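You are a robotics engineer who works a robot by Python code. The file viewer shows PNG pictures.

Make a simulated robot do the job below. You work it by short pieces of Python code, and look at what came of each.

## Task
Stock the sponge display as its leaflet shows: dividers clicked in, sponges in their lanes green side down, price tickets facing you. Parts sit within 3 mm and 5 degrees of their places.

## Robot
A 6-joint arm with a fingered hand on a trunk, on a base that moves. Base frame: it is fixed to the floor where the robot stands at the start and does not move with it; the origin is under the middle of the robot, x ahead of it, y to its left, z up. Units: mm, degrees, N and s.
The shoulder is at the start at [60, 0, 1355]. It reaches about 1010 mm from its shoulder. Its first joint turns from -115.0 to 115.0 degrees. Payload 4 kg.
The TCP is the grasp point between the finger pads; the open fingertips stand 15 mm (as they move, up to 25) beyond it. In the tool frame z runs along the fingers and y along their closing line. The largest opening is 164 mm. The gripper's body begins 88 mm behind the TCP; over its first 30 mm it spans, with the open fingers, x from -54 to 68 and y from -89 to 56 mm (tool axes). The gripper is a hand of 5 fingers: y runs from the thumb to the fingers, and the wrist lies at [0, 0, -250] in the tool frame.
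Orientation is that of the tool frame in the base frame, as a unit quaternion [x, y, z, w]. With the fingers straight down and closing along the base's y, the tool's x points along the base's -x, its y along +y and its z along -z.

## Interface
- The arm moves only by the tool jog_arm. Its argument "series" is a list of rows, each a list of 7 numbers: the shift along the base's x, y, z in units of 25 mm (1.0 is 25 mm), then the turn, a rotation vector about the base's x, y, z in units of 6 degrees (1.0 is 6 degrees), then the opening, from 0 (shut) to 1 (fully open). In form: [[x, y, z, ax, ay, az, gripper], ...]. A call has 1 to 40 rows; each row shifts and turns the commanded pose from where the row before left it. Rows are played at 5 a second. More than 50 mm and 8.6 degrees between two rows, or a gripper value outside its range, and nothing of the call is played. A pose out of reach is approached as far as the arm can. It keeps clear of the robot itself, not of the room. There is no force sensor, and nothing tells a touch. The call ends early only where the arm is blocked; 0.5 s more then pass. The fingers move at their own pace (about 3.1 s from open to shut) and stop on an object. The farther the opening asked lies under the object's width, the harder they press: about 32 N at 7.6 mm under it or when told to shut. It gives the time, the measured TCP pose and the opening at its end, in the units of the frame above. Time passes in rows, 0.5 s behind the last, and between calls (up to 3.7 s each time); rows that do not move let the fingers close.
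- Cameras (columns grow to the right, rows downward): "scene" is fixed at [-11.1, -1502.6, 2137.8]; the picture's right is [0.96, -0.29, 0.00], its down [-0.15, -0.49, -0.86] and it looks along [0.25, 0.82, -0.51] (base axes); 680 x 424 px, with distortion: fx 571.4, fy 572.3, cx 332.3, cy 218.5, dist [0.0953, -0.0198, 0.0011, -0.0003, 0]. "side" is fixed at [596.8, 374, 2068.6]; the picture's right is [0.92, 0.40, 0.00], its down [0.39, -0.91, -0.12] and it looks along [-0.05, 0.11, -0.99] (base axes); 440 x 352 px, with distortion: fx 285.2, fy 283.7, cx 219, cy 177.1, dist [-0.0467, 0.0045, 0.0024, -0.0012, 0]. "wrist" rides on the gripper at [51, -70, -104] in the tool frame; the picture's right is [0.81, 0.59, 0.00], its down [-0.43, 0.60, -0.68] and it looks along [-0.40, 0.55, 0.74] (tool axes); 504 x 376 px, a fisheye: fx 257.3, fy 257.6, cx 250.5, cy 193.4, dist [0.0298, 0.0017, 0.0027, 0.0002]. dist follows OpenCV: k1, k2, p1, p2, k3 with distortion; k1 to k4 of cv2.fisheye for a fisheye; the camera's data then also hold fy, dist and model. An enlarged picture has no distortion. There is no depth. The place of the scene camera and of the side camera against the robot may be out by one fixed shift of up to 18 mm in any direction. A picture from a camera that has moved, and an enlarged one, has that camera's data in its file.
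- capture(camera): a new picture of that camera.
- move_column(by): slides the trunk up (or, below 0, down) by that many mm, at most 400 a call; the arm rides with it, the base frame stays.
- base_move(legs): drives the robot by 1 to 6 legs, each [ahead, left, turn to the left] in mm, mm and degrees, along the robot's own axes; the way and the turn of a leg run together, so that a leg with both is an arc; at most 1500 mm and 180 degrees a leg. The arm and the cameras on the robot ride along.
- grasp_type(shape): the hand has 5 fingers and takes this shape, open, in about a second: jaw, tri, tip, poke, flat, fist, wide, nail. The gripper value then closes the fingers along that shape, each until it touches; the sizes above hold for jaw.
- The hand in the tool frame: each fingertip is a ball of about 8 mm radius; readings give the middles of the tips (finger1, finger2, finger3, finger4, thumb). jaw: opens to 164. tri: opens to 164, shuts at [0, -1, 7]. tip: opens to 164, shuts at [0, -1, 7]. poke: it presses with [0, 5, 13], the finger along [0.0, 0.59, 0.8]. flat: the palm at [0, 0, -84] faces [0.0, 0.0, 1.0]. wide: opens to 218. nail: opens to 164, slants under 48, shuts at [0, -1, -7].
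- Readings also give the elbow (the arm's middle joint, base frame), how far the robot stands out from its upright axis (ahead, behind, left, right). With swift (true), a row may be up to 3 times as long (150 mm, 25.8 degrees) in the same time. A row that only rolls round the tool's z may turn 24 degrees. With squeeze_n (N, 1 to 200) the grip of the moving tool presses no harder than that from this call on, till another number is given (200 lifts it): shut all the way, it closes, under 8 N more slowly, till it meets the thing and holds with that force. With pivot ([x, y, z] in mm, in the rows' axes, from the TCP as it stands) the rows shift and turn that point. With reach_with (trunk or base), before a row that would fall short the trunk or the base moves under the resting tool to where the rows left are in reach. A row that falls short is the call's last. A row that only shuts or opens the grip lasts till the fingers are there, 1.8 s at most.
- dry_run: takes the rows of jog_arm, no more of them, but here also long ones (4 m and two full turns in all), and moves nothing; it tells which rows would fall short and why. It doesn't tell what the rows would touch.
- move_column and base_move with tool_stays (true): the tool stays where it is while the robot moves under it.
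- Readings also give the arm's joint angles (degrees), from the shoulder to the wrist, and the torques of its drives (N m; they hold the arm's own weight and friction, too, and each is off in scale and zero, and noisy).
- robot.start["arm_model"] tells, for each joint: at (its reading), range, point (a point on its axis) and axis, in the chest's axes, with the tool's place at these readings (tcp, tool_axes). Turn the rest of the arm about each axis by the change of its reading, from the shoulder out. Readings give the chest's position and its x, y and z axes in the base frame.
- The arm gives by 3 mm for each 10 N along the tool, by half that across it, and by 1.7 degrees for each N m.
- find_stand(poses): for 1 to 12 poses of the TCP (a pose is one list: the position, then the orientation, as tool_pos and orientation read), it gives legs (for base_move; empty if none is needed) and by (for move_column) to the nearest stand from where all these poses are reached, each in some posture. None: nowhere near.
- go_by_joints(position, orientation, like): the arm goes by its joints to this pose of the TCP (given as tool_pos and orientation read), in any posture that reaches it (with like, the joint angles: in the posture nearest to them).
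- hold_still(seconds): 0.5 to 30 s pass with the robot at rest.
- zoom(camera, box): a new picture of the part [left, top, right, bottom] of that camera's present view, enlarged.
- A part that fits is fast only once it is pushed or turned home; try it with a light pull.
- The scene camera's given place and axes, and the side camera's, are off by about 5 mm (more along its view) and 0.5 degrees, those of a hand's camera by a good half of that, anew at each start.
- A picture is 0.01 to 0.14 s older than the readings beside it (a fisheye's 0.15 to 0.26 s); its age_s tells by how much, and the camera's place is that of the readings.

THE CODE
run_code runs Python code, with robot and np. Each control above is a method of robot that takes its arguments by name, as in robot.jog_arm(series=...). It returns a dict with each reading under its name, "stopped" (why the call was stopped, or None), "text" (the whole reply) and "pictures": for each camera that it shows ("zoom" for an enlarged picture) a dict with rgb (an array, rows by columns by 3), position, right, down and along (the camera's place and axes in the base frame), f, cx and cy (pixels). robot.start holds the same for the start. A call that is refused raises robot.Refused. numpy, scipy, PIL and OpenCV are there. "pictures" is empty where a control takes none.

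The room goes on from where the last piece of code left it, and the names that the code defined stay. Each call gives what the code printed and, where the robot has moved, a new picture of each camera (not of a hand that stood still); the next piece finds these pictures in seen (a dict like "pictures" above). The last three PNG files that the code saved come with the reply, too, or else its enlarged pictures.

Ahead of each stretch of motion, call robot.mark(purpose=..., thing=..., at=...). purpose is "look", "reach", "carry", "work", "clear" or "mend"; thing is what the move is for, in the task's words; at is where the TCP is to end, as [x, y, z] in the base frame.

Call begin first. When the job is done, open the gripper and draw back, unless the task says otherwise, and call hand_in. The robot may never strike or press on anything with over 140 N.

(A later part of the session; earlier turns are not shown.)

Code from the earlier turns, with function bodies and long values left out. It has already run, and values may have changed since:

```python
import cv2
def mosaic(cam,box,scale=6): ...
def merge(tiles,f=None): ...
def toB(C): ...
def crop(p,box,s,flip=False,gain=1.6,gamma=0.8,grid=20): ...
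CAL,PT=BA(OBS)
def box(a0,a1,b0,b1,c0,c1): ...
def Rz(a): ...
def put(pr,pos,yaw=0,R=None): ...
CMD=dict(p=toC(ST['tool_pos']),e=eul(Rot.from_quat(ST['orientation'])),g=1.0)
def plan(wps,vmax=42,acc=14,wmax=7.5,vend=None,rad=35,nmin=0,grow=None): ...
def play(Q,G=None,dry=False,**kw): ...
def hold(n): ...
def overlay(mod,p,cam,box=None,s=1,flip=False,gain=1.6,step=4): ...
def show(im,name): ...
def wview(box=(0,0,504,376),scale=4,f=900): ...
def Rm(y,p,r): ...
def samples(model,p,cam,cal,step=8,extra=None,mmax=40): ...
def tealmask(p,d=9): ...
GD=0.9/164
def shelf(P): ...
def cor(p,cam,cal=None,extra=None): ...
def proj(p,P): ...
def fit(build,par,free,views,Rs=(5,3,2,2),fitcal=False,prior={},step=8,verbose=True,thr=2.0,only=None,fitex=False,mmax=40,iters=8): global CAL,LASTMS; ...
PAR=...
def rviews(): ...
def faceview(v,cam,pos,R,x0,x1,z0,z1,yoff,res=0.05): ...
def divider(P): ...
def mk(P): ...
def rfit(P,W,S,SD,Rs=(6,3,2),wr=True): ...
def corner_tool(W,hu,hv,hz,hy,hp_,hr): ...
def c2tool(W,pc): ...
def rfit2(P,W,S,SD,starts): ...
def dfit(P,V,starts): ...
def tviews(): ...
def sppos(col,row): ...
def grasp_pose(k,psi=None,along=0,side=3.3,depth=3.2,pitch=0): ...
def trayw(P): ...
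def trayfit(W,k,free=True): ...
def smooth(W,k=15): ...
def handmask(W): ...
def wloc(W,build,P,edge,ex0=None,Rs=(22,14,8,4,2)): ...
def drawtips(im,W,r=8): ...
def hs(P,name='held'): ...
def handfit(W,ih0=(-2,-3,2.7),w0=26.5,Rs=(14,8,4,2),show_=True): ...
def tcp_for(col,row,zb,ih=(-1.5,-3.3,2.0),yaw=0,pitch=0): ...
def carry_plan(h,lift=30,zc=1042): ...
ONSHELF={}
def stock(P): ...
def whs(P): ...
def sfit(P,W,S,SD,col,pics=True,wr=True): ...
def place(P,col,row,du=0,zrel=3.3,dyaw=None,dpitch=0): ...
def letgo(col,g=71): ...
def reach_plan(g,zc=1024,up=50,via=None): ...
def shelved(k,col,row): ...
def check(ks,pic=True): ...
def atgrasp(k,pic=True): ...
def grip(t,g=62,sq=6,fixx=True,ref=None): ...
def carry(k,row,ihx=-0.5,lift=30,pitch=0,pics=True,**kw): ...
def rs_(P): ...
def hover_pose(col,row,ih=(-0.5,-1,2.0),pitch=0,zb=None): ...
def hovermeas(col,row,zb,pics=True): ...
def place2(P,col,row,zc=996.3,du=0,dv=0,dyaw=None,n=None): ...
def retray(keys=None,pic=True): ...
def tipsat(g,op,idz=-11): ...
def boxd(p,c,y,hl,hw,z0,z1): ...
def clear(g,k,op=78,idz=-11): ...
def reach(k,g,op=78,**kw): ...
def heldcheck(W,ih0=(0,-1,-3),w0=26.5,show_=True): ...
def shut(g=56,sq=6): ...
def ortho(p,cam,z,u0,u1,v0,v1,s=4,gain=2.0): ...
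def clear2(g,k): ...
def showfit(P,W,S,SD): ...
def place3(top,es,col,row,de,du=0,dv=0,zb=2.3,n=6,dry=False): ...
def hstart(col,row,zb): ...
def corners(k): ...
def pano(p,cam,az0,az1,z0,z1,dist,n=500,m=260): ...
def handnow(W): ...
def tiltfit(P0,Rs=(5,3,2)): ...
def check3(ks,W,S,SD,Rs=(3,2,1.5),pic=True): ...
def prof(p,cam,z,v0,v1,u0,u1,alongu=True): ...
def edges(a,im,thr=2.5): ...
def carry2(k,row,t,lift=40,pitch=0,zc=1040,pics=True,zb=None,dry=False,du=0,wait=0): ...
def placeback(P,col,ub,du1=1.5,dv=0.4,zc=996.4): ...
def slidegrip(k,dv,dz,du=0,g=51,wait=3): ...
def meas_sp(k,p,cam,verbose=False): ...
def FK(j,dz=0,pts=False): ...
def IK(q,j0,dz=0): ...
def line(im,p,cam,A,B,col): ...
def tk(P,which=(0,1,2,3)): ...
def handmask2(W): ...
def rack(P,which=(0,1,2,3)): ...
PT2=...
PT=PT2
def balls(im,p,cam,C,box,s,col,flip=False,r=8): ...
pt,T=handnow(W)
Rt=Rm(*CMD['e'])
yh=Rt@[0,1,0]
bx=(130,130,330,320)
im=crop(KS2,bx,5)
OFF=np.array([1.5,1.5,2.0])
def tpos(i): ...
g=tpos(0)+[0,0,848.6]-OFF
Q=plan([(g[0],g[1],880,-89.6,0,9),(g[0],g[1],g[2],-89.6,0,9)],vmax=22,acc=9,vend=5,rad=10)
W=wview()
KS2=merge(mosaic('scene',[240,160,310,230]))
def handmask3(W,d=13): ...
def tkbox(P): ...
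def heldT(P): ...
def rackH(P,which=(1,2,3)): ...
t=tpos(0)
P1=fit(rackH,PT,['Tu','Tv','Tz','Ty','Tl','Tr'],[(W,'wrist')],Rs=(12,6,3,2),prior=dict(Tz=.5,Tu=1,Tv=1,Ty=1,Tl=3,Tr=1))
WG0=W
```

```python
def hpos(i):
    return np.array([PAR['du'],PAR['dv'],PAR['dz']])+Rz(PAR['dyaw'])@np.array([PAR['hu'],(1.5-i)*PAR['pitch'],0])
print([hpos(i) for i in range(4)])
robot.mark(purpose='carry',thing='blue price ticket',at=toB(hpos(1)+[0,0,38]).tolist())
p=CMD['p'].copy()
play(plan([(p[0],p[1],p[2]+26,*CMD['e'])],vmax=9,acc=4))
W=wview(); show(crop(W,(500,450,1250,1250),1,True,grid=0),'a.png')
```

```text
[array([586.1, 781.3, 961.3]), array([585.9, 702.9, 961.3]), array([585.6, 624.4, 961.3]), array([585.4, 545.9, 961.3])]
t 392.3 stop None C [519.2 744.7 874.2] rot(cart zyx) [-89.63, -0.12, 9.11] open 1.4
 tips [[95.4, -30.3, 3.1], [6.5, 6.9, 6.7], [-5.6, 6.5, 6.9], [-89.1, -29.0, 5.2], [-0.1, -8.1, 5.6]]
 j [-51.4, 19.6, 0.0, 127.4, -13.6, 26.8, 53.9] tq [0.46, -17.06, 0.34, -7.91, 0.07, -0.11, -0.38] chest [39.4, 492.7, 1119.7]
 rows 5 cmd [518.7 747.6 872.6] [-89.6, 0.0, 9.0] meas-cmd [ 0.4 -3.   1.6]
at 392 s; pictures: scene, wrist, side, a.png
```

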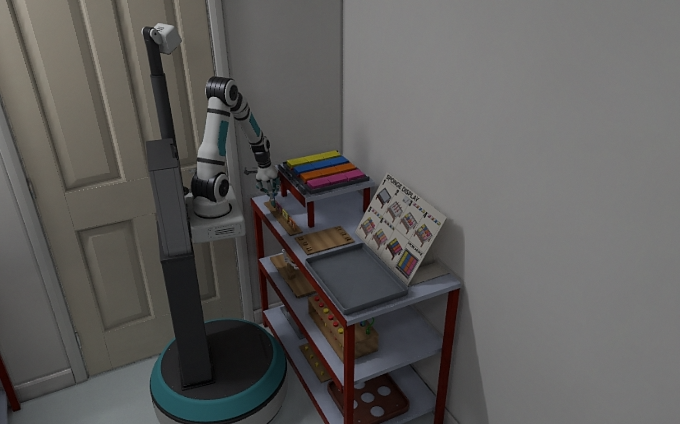

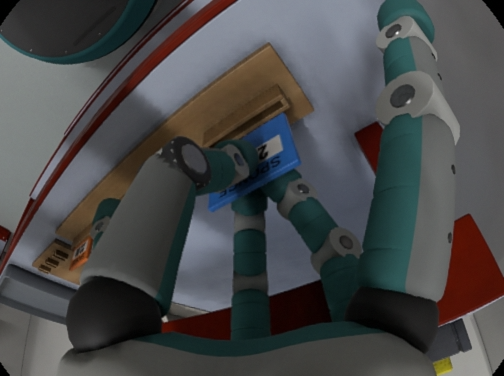

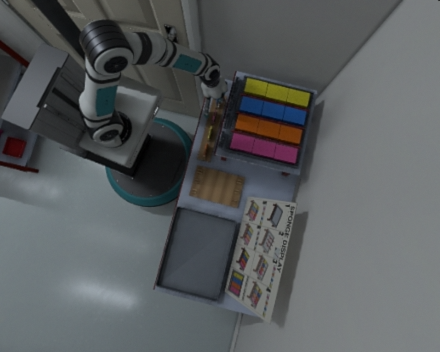

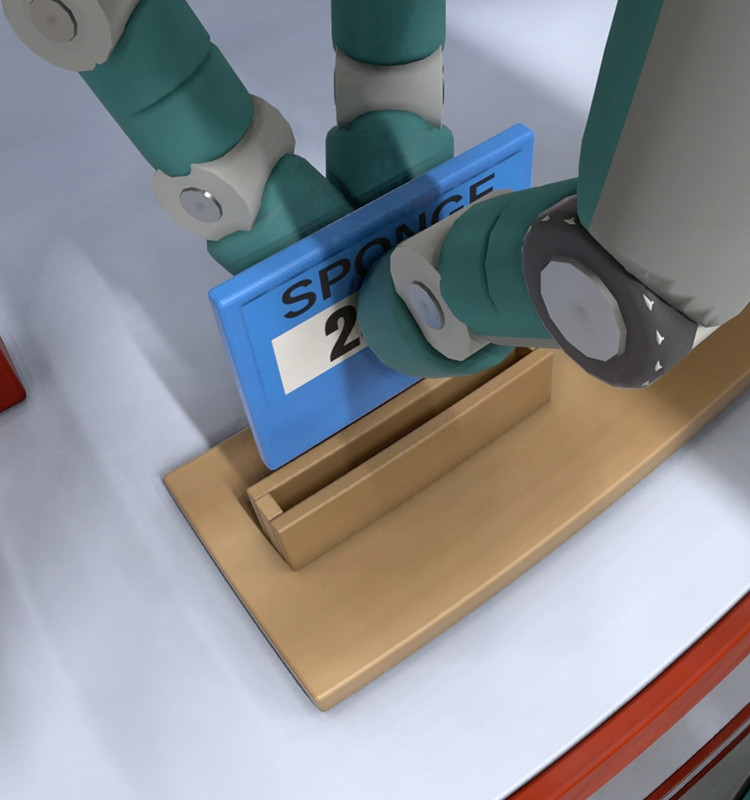

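```python
WF0=W; WF0['pickcmd']=CMD['p'].copy()
h=hpos(1)-OFF
Q=plan([(517,730,1036,-89.8,0,9),(h[0],h[1],1036,-90.1,0,9),(h[0],h[1],1021,-90.1,0,9)],vmax=36,acc=11,vend=5,rad=[40,12])
print(np.round(Q[:,:3]))
play(Q)
W=wview(); show(crop(W,(500,450,1250,1250),1,True,grid=0),'a.png')
KS2=merge(mosaic('scene',[260,135,330,200])); show(crop(KS2,(0,0,KS2['rgb'].shape[1],KS2['rgb'].shape[0]),2,grid=0),'b.png')
```

```text
[[ 519.  747.  880.]
 [ 518.  745.  898.]
 [ 518.  742.  924.]
 [ 518.  738.  957.]
 [ 517.  735.  990.]
 [ 521.  730. 1019.]
 [ 538.  721. 1034.]
 [ 557.  713. 1036.]
 [ 573.  706. 1036.]
 [ 583.  702. 1032.]
 [ 584.  701. 1025.]
 [ 584.  701. 1021.]]
t 395.1 stop None C [ 584.6  699.1 1021.3] rot(cart zyx) [-90.19, 0.01, 9.03] open 0.5
 tips [[95.4, -30.3, 3.1], [6.0, 7.5, 8.0], [-6.3, 7.3, 8.0], [-90.3, -28.9, 4.6], [-0.1, -8.1, 5.6]]
 j [-41.0, 6.3, 0.0, 118.2, -6.5, 47.8, 36.2] tq [0.15, -15.33, 0.16, -10.11, -0.04, -0.3, -0.3] chest [39.4, 492.5, 1119.7]
 rows 12 cmd [ 584.4  701.4 1021. ] [-90.1, 0.0, 9.0] meas-cmd [ 0.2 -2.3  0.3]
at 395 s; pictures: scene, wrist, side, a.png, b.png
```

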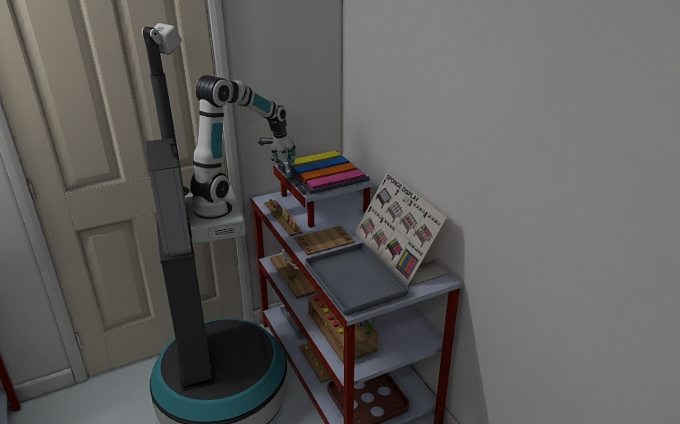

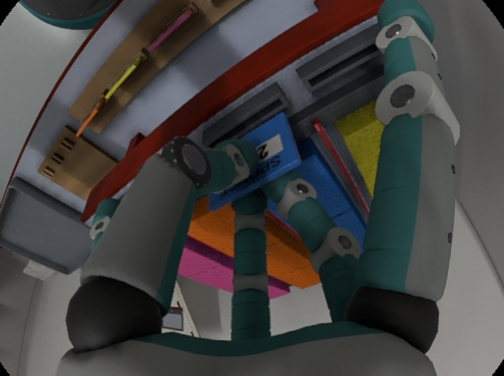

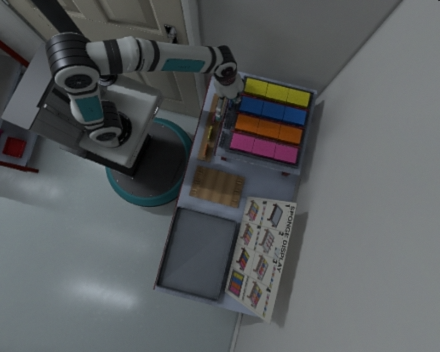

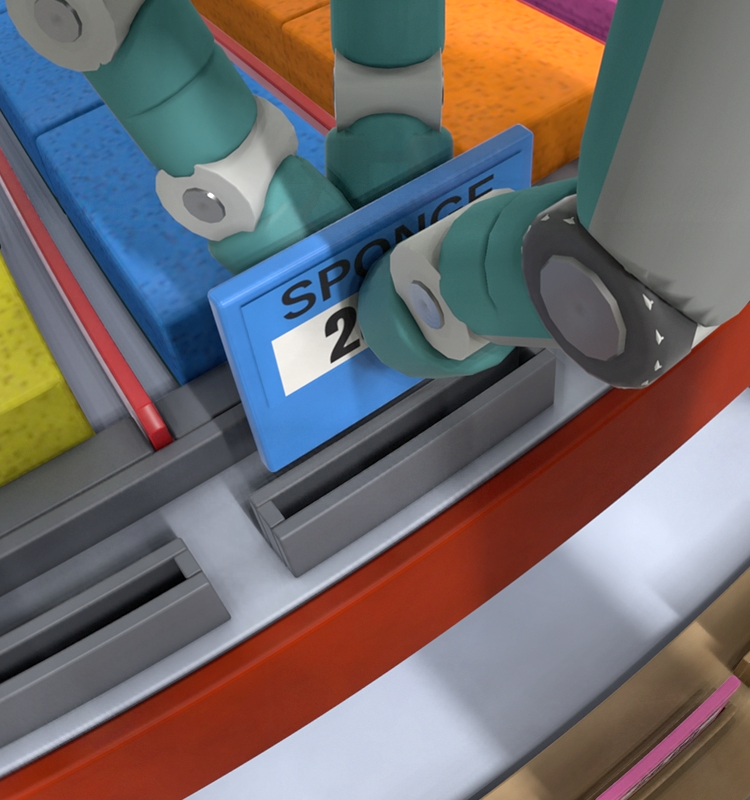

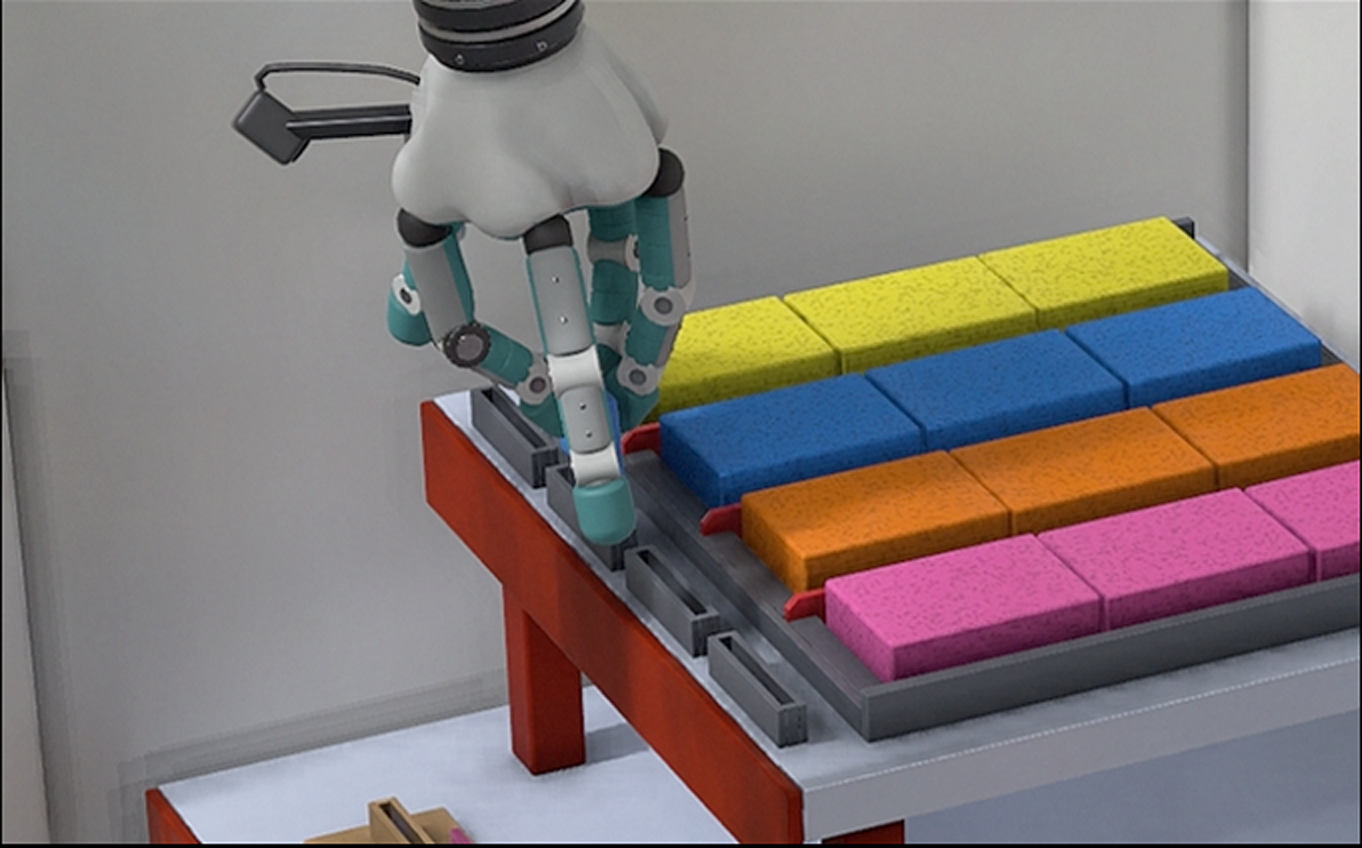

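```python
if 'samples0' not in globals(): samples0=samples
def samples(model,p,cam,cal,step=8,extra=None,mmax=40):
    S=samples0(model,p,cam,cal,step,extra,mmax); names=list(model)
    drop=np.array([names[k]=='heldT' for k in S['k']],bool)&(S['sil']==0)
    return {k:v[~drop] for k,v in S.items()}
def shelfH(P):
    m=shelf(P); m['heldT']=heldT(P)
    for k,(col,row) in ONSHELF.items():
        if row==0: t=sppos(col,row); m['_sp'+k]=put(box(-43,43,-29.5,29.5,961,990.5),(t[0],t[1],0),0)
    return m
print(ONSHELF, [sppos(c,r) for c,r in list(ONSHELF.values())[:2]])
PT['kH']=44.7; PT['kw']=27.9; PT['kt']=4.2
TF=['Tu','Tv','Tz','Ty','Tl','Tr']
def locT(W,build,P,edge,init,ex0=(4,-2,-1,0,0,0),free=TF,Rs=(10,5,3,2),prior=None):
    P=dict(P); P.update(zip(TF,init))
    W['mask']=handmask3(W,9); W['exs']=[3,3,3,.25,.25,.25]; W['ex']=np.array(ex0,float); W['edge']=lambda n:edge(n) and not n.startswith('held')
    mod=build(P); fit(lambda P:mod,P,[],[(W,'wrist')],Rs=(14,8,4,2),fitex=True,step=8)
    W['edge']=lambda n:n.startswith('held')
    P=fit(build,P,free,[(W,'wrist')],Rs=Rs,prior=prior or dict(Tz=3,Tu=3,Tv=3,Ty=2,Tl=5,Tr=3,kH=1,kw=.3,kt=.3))
    W['edge']=lambda n:edge(n) or n.startswith('held'); W['P']=P
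    print('hand',handnow(W)[0]+3*Rm(*W['cmd']['e'])@[0,1,0]-W['cmd']['p'])
    return P
eR=lambda n:not n.startswith('pe'); eD=lambda n:n.startswith(('hold','red','end','pdiv','rail','hole'))
t=tpos(0); print(t)
P0=locT(WF0,rackH,PT,eR,[t[0],t[1],PT['bz']+26,PT['byaw'],0,0])
show(overlay(rackH(P0),WF0,'wrist',(620,520,1120,1060),2,flip=True,step=10),'a.png')
h=hpos(1); print(h)
P1=locT(W,shelfH,PT,eD,[h[0],h[1],984.5,-.17,0,0])
show(overlay(shelfH(P1),W,'wrist',(480,520,1180,1160),2,flip=True,step=10),'b.png')
```

```text
{'C1': ('yellow', 0), 'A1': ('blue', 0), 'B1': ('orange', 0), 'F1': ('pink', 0), 'D1': ('yellow', 1), 'E1': ('blue', 1), 'A0': ('orange', 1), 'C0': ('pink', 1), 'E0': ('yellow', 2), 'B0': ('blue', 2), 'F0': ('orange', 2), 'D0': ('pink', 2)} [array([669.9, 781.1, 961.3]), array([669.7, 702.6, 961.3])]
[520.2 749.1   0. ]
cost 42.0 n [406] med px [0.56]

ex [array([ 3.23, -4.22, -2.86, -0.25,  0.14, -0.12])]
cost 5.1 n [125] med px [0.12]
Tu=523.39(0.20), Tv=748.24(0.14), Tz=833.94(0.30), Ty=0.40(0.25), Tl=-4.90(0.22), Tr=-0.27(0.23)
hand [-0.1  1.8 -0.2]
[585.9 702.9 961.3]
cost 56.6 n [586] med px [0.6]

ex [array([ 5.77, -1.2 , -2.  , -0.12, -0.02, -0.04])]
cost 4.2 n [131] med px [0.16]
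Tu=585.46(0.19), Tv=703.35(0.16), Tz=985.36(0.29), Ty=0.98(0.27), Tl=0.84(0.24), Tr=1.17(0.24)
hand [1.5 1.7 2.3]
at 395 s; pictures: a.png, b.png
```

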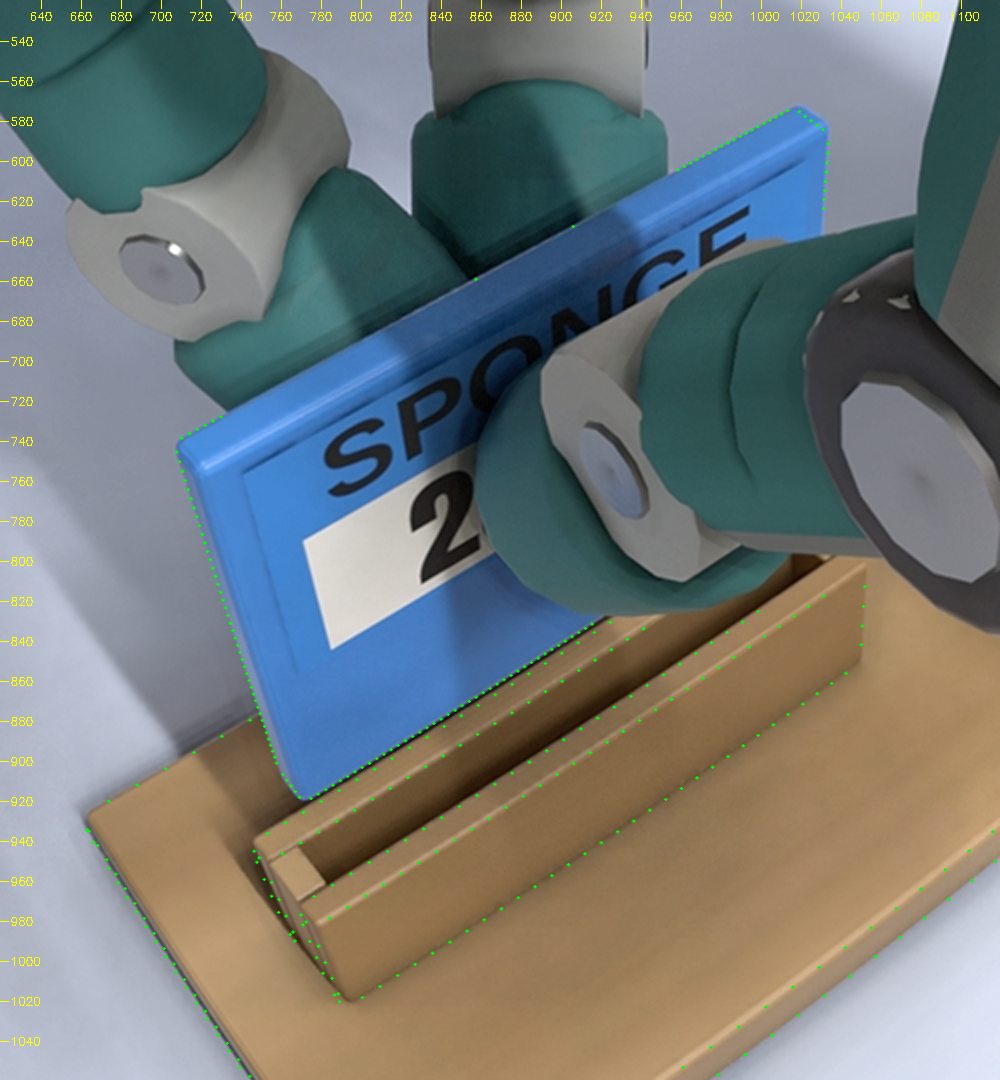

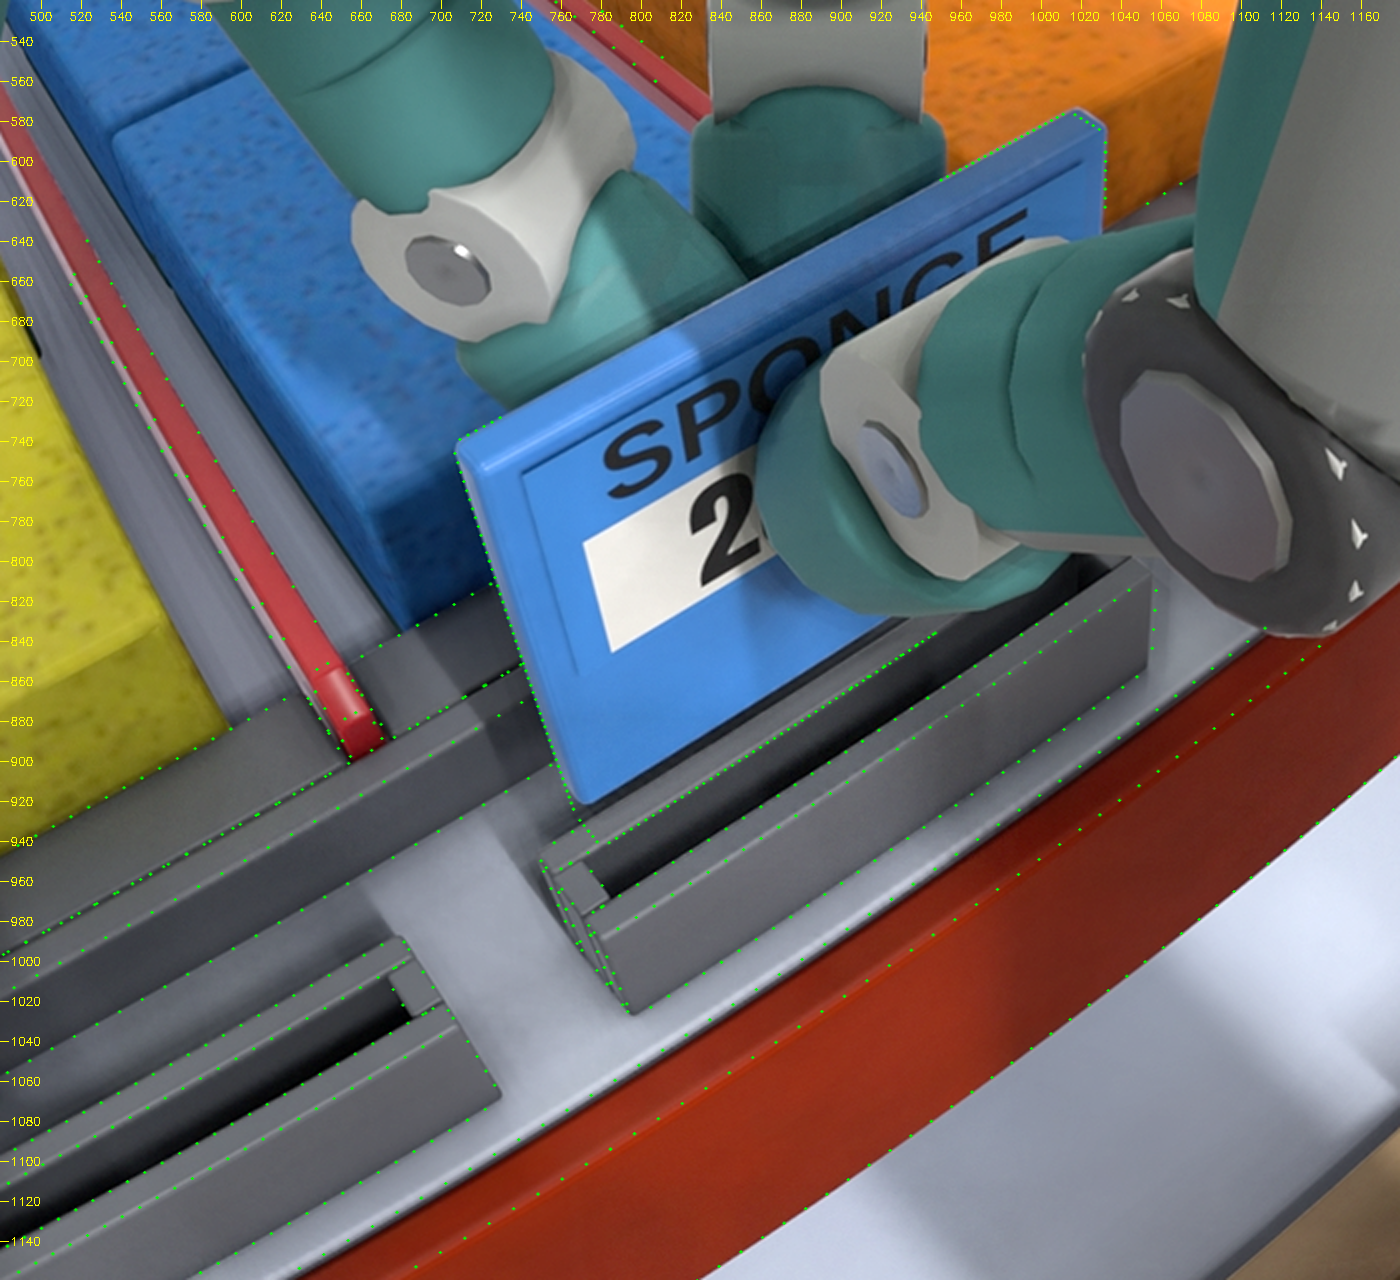

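```python
WH=W
PG=locT(WG0,rackH,PT,eR,[t[0],t[1],PT['bz'],PT['byaw'],0,0],prior=dict(Tz=3,Tu=.3,Tv=1,Ty=1,Tl=2,Tr=1))
X={k:v for k,v in WG0.items() if not k.startswith('_')}; X['rgb']=WF0['rgb']; X['mask']=handmask3(X,9); X['edge']=lambda n:True
onlyT=lambda P:{'heldT':heldT(P)}
for du in(-.7,0,.7):
    P=dict(PT); P.update(zip(TF,[t[0]+du,t[1],815.5,PT['byaw'],0,0])); P['kH']=39
    PX=fit(onlyT,P,TF+['kH','kw'],[(X,'wrist')],Rs=(6,3,2,2),prior=dict(Tz=3,Tu=.02,Tv=1,Ty=1,Tl=3,Tr=1,kH=3,kw=.5))
    if du==0: PX0=PX
show(overlay(onlyT(PX0),X,'wrist',(620,520,1120,1060),2,flip=True,step=10),'a.png')
SD=merge(mosaic('side',[200,80,260,150])); show(crop(SD,(0,0,SD['rgb'].shape[1],SD['rgb'].shape[0]),2,grid=0),'b.png')
show(crop(KS2,(240,170,380,310),8,grid=0),'c.png')
```

```text
cost 39.9 n [254] med px [0.81]

ex [array([ 4.47, -4.18, -2.25, -0.43,  0.09, -0.28])]
cost 2.2 n [74] med px [0.16]
Tu=520.25(0.29), Tv=748.95(0.20), Tz=809.95(0.27), Ty=0.91(0.35), Tl=-0.49(0.48), Tr=0.40(0.30)
hand [0.7 1.8 1.2]
cost 4.2 n [120] med px [0.14]
Tu=519.54(0.02), Tv=749.58(0.33), Tz=816.24(0.13), Ty=1.17(0.40), Tl=-0.91(1.20), Tr=0.56(0.38), kH=39.10(0.75), kw=27.58(0.33)
cost 3.4 n [120] med px [0.13]
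Tu=520.24(0.02), Tv=749.31(0.34), Tz=815.22(0.13), Ty=1.07(0.39), Tl=-1.37(1.18), Tr=0.45(0.38), kH=39.76(0.77), kw=27.68(0.34)
cost 3.3 n [120] med px [0.14]
Tu=520.94(0.02), Tv=749.04(0.34), Tz=814.20(0.13), Ty=0.97(0.38), Tl=-1.83(1.17), Tr=0.35(0.37), kH=40.45(0.79), kw=27.78(0.34)
at 395 s; pictures: a.png, b.png, c.png
```

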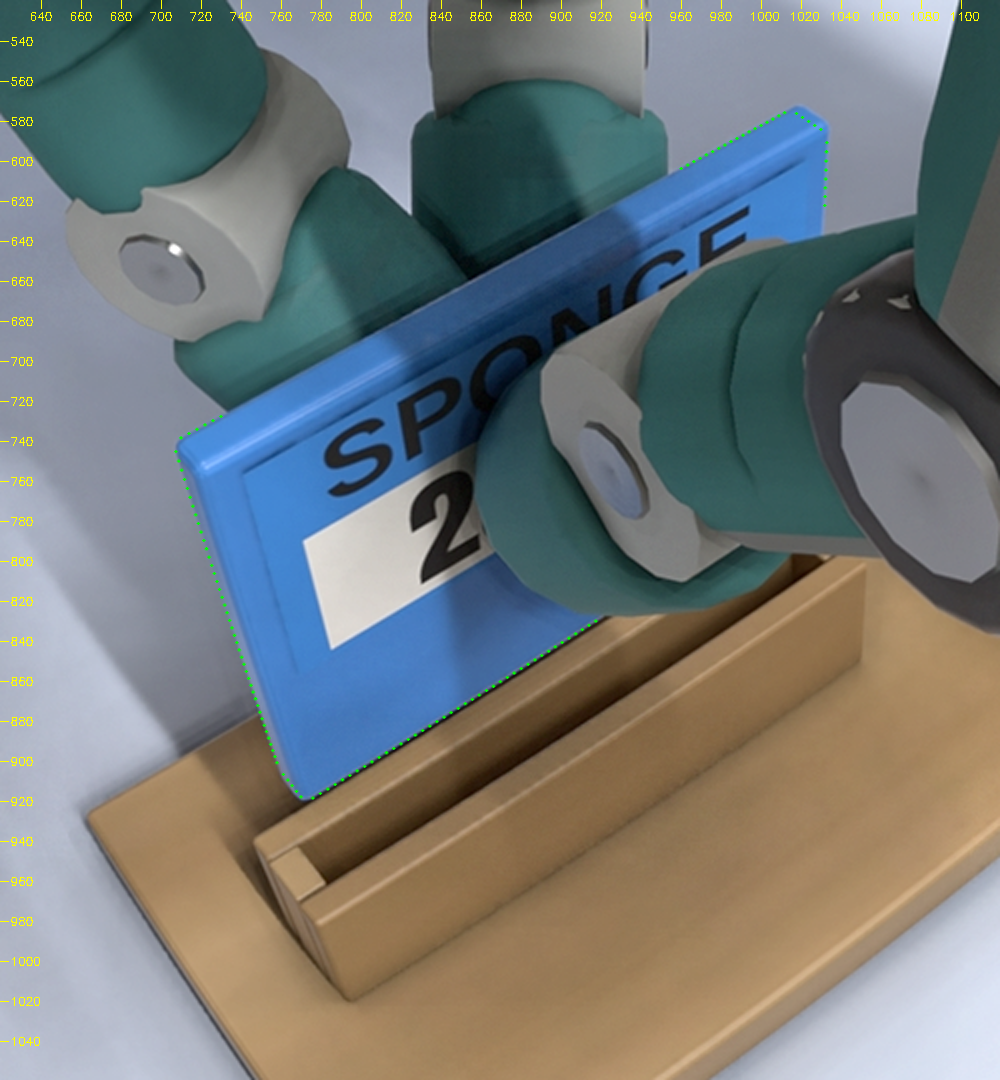

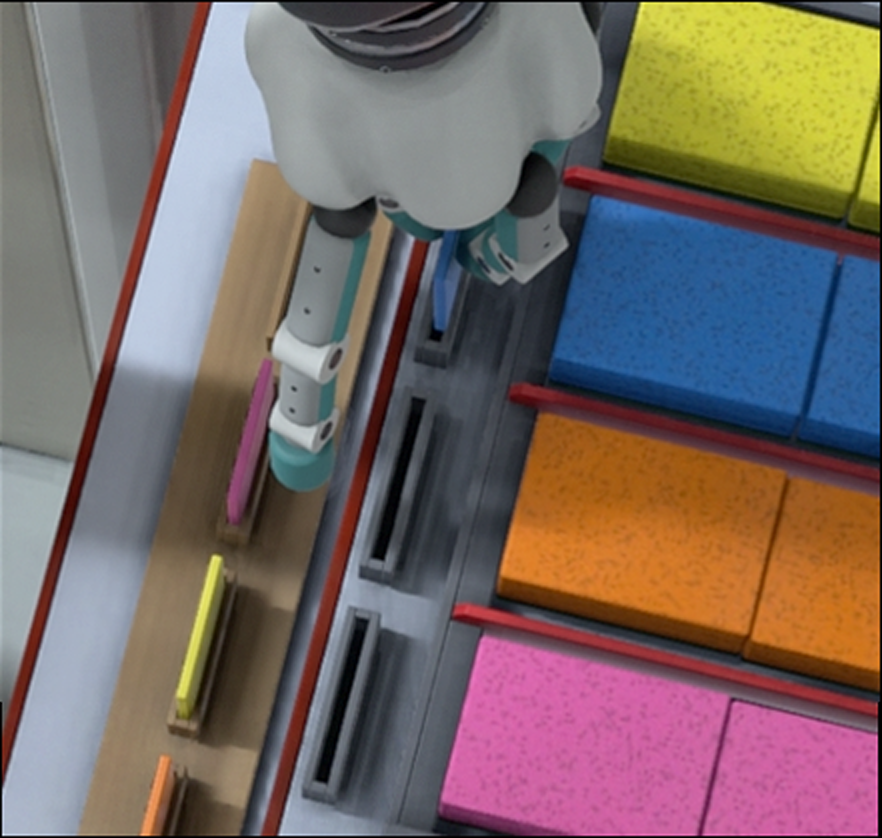

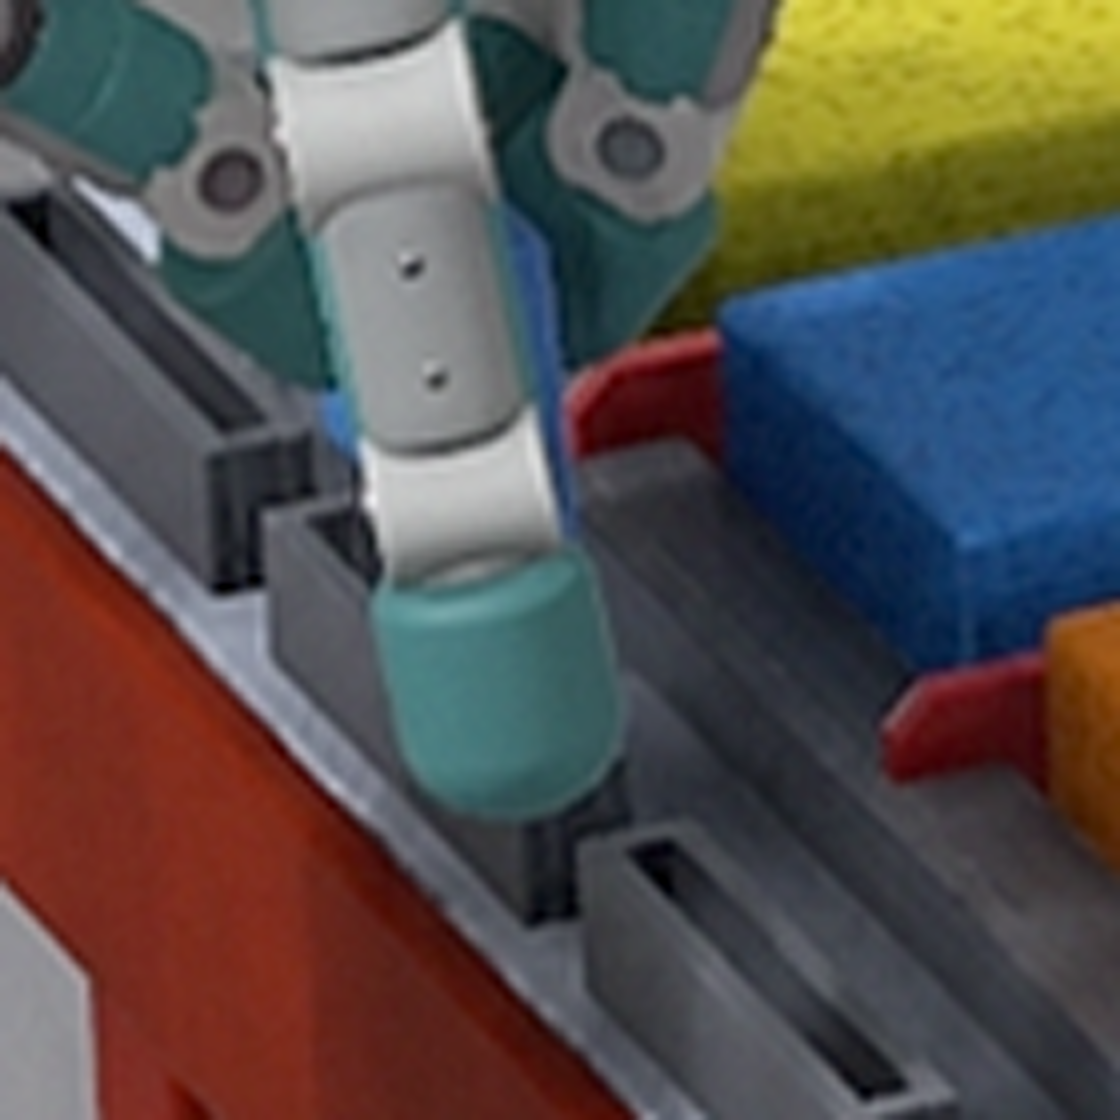

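```python
PT.update(kH=40,kw=27.8,kt=4.0)
P1=locT(WH,shelfH,PT,eD,[h[0]+.7,h[1],991,.4,-1,.4],Rs=(5,3,2,2))
show(overlay(shelfH(P1),WH,'wrist',(620,520,1120,1060),2,flip=True,step=10),'a.png')
def sideZ(cu,cv,z=990,half=18):
    q=proj(cor(seen['side'],'side',CAL),toB(np.array([[cu,cv,z]])))[0][0]
    return merge(mosaic('side',[q[0]-half,q[1]-half,q[0]+half,q[1]+half]))
def at(p,cam,c): return proj(cor(p,cam,CAL,p.get('ex')),toB(np.array([c],float)))[0][0]
c=at(SD,'side',h+[0,-25,25]).astype(int); bx=(c[0]-35,c[1]-50,c[0]+35,c[1]+50)
im=np.hstack([crop(SD,bx,10,grid=0,gain=2.2),overlay(shelfH(P1),SD,'side',bx,10,gain=2.2,step=2)]); show(im,'b.png')
show(overlay(shelfH(P1),KS2,'scene',(240,170,380,310),8,step=2),'c.png')
```

```text
cost 63.4 n [635] med px [0.64]

ex [array([ 5.7 , -1.25, -1.96, -0.13, -0.  , -0.02])]
cost 4.7 n [129] med px [0.15]
Tu=586.13(0.19), Tv=703.24(0.14), Tz=990.50(0.28), Ty=0.73(0.26), Tl=-0.68(0.26), Tr=0.90(0.23)
hand [1.4 1.7 2.2]
at 395 s; pictures: a.png, b.png, c.png
```

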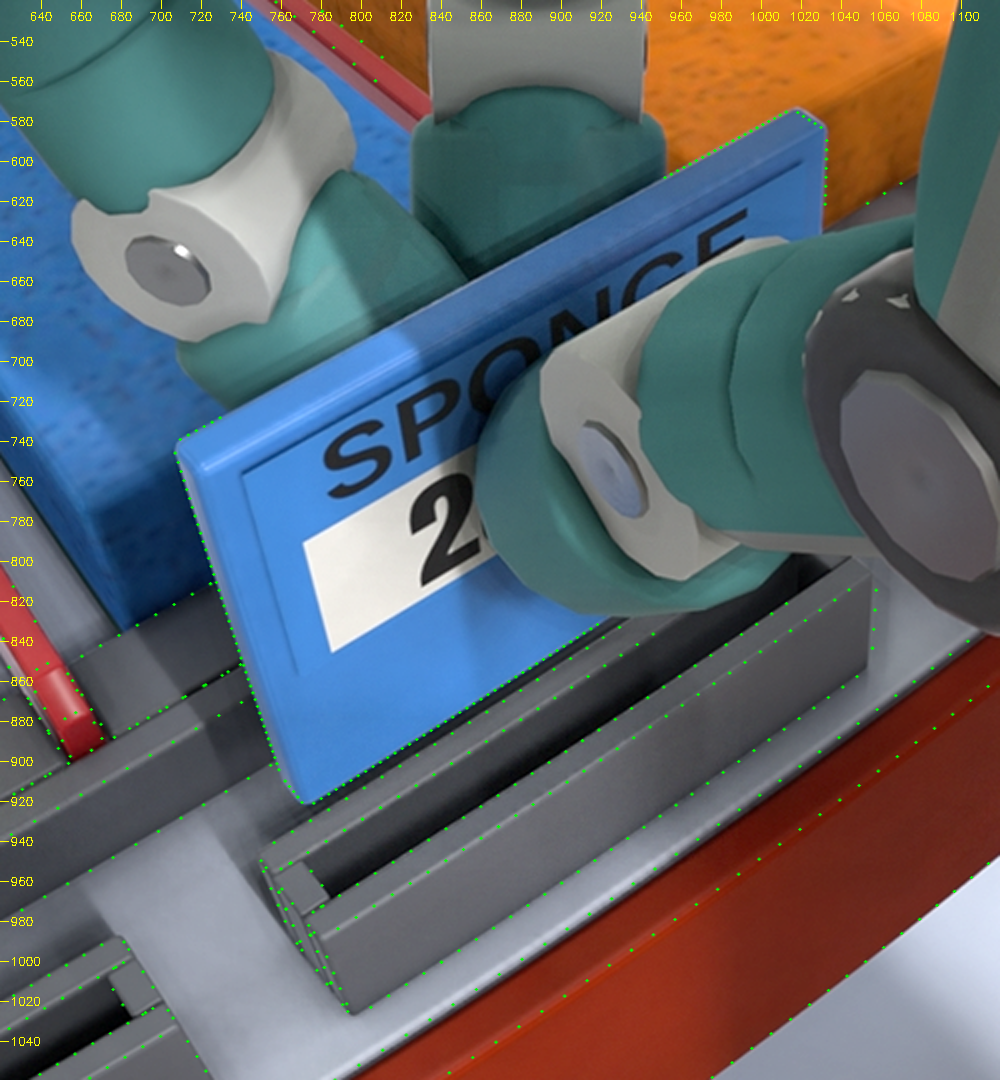

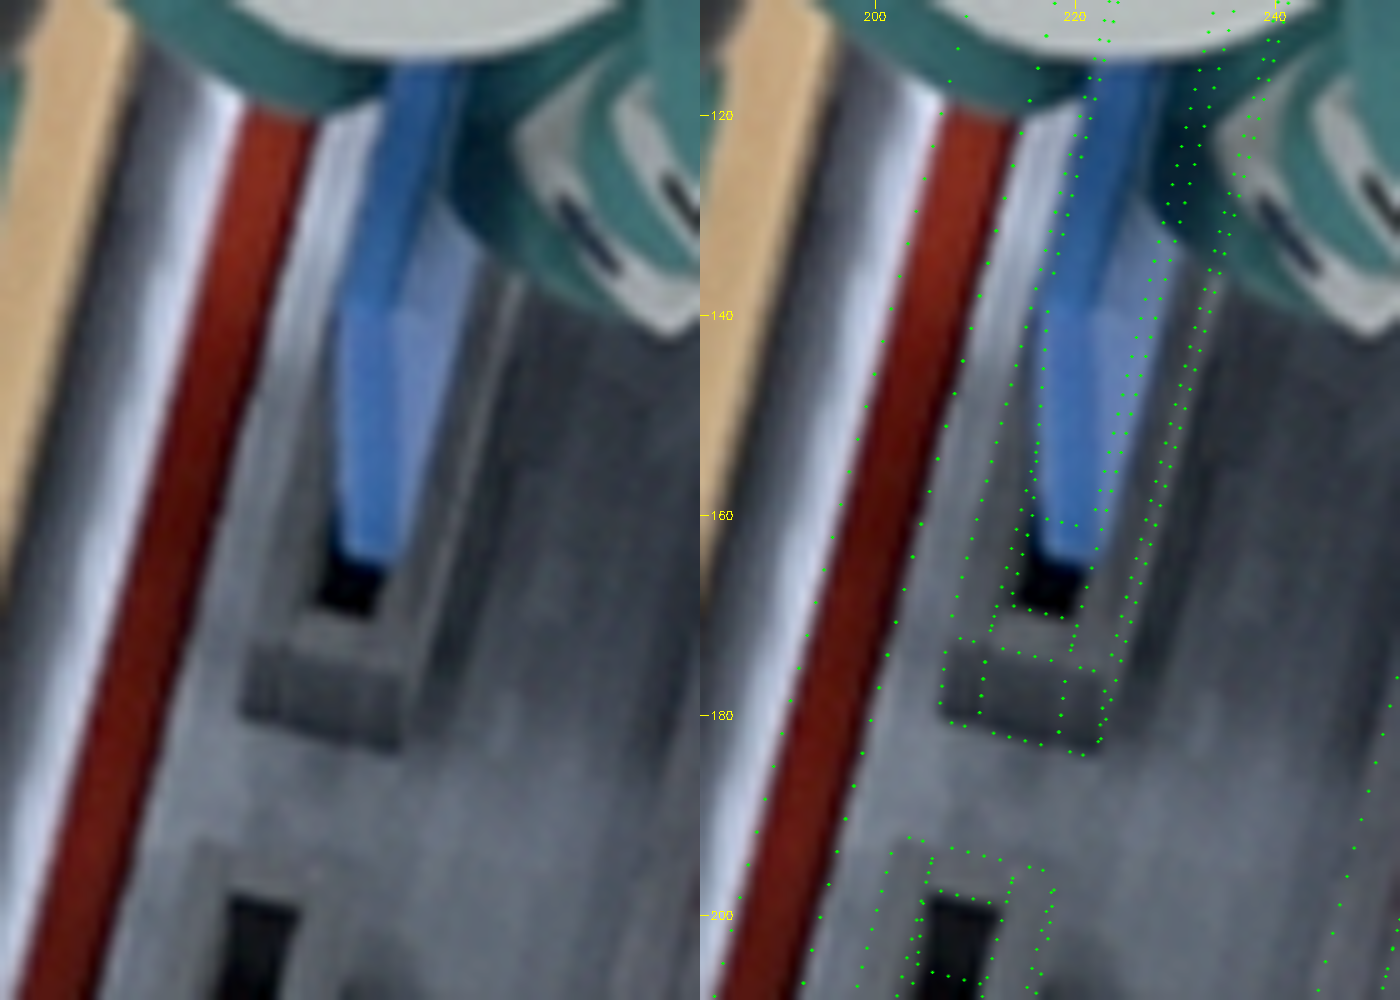

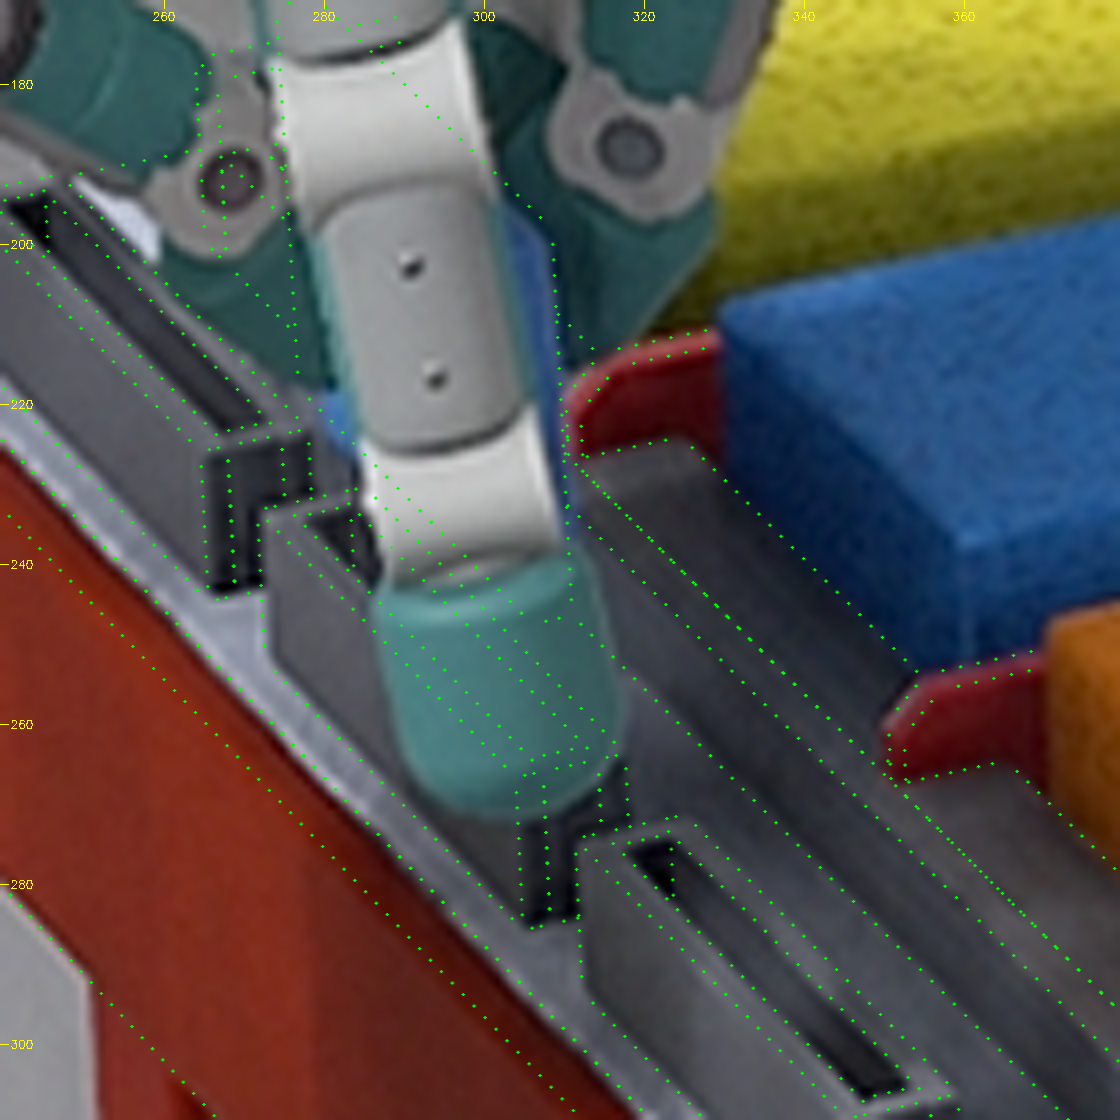

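```python
def E(p,z,v0,v1,u0=575,u1=597,thr=2): return [(round(a,2),round(b,1)) for a,b in edges(*prof(p,'side',z,v0,v1,u0,u1),thr=thr)]
print('slot orange',E(SD,977.2,630,648), hpos(2))
print('slot blue end',E(SD,977.2,674.5,676.5), hpos(1))
print('bottom',E(SD,986.5,677,692))
print('top',E(SD,1030.5,677,688))
im=np.hstack([ortho(SD,'side',z,574,598,660,705,s=16,gain=2.4) for z in(977.2,)]); im2=ortho(SD,'side',986.5,574,598,660,705,s=16,gain=2.4); im3=ortho(SD,'side',1030.5,574,598,660,705,s=16,gain=2.4)
show(np.vstack([im,im2,im3]),'a.png')
```

```text
slot orange [(575.2, -18), (576.5, 72), (577.7, -14), (578.7, 3), (579.7, 4), (580.7, -4), (581.4, 2), (583.9, -35), (585.5, 3), (586.8, -5), (588.2, 68), (589.5, -7), (590.7, -9), (592.3, -39), (593.6, 2), (595.1, 11)] [585.6 624.4 961.3]
slot blue end [(575.2, -13), (576.8, 61), (578.1, -11), (580.3, -17), (583.1, -18), (584.1, -29), (585.6, 2), (586.9, -3), (588.2, 43), (590.3, -10), (591.3, 18), (592.5, -35), (593.4, 3), (594.0, -2), (595.1, 20), (596.7, -3)] [585.9 702.9 961.3]
bottom [(576.0, -20), (577.2, 78), (578.4, -12), (579.4, 7), (580.7, -37), (582.0, 16), (583.8, 10), (587.1, 4), (588.3, 9), (589.6, -51), (591.8, 19), (592.9, -31), (594.0, 4), (594.8, -2), (595.7, 5)]
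top [(577.0, -3), (578.6, -26), (579.8, 90), (580.9, -13), (581.8, 18), (583.1, -61), (586.5, -18), (587.5, 13), (588.3, -9), (591.1, -8), (593.7, 16), (595.6, -9), (596.6, -4)]
at 395 s; pictures: a.png
```

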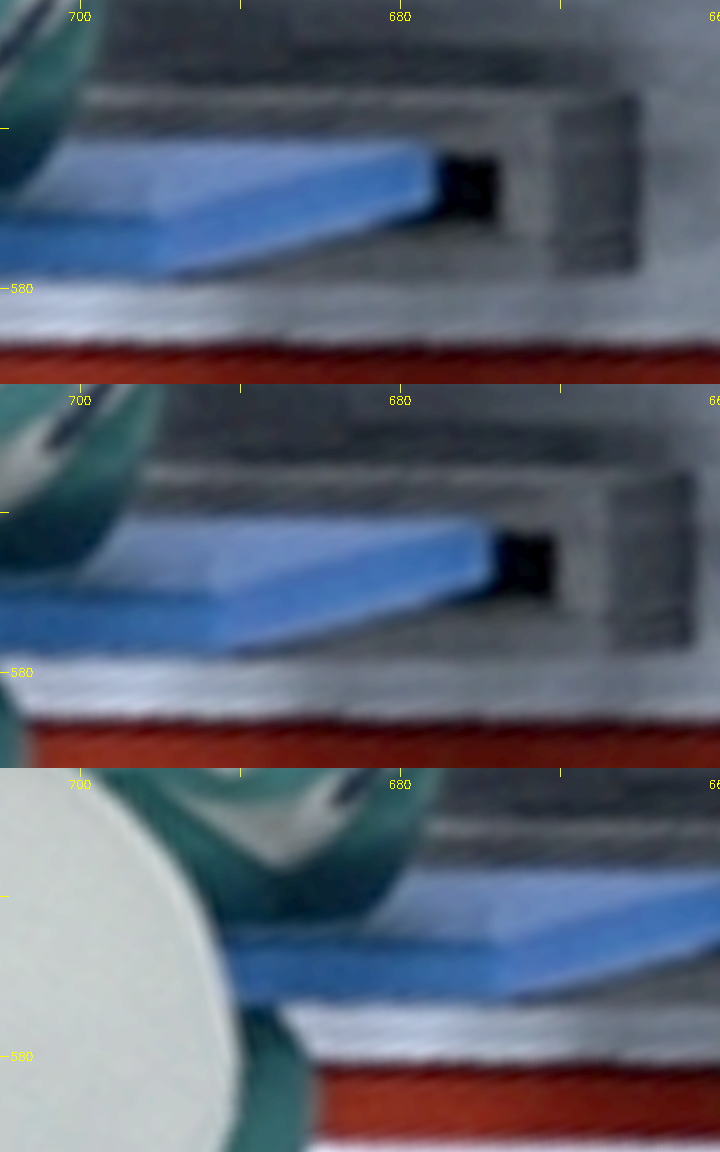

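```python
def sidemask(p,vmax,z=1000):
    h,w=p['rgb'].shape[:2]; m=np.ones((h,w),np.uint8)
    q=np.array([at(p,'side',[u,v,z]) for u,v in((560,vmax),(610,vmax),(610,vmax-110),(560,vmax-110))]); cv2.fillPoly(m,[q.round().astype(np.int32)],0)
    return m|tealmask(p,5)
SD['mask']=sidemask(SD,700); SD['edge']=lambda n:n.startswith('held'); SD['w']=2.5; SD['hstep']=1.5; WH['edge']=lambda n:n.startswith('held')
P=dict(PT); P.update(zip(TF,[587.9,702.4,986.5,0,-3.3,0])); P['kH']=43.5
PJ=fit(shelfH,P,TF+['kH','kw','kt'],[(WH,'wrist'),(SD,'side')],Rs=(4,3,2,2),prior=dict(Tz=3,Tu=3,Tv=3,Ty=2,Tl=3,Tr=2,kH=3,kw=.5,kt=.5))
show(overlay(shelfH(PJ),WH,'wrist',(620,520,1120,1060),2,flip=True,step=10),'a.png')
show(overlay(shelfH(PJ),SD,'side',bx,10,gain=2.2,step=2),'b.png')
KS2.pop('edge',None); show(overlay(shelfH(PJ),KS2,'scene',(240,170,380,310),8,step=2),'c.png')
```

```text
cost 12.4 n [126, 51] med px [0.1, 0.08]
Tu=587.52(0.14), Tv=702.71(0.15), Tz=986.69(0.38), Ty=-0.03(0.25), Tl=-2.94(0.22), Tr=0.18(0.21), kH=44.04(0.49), kw=27.86(0.11), kt=4.21(0.19)
at 395 s; pictures: a.png, b.png, c.png
```

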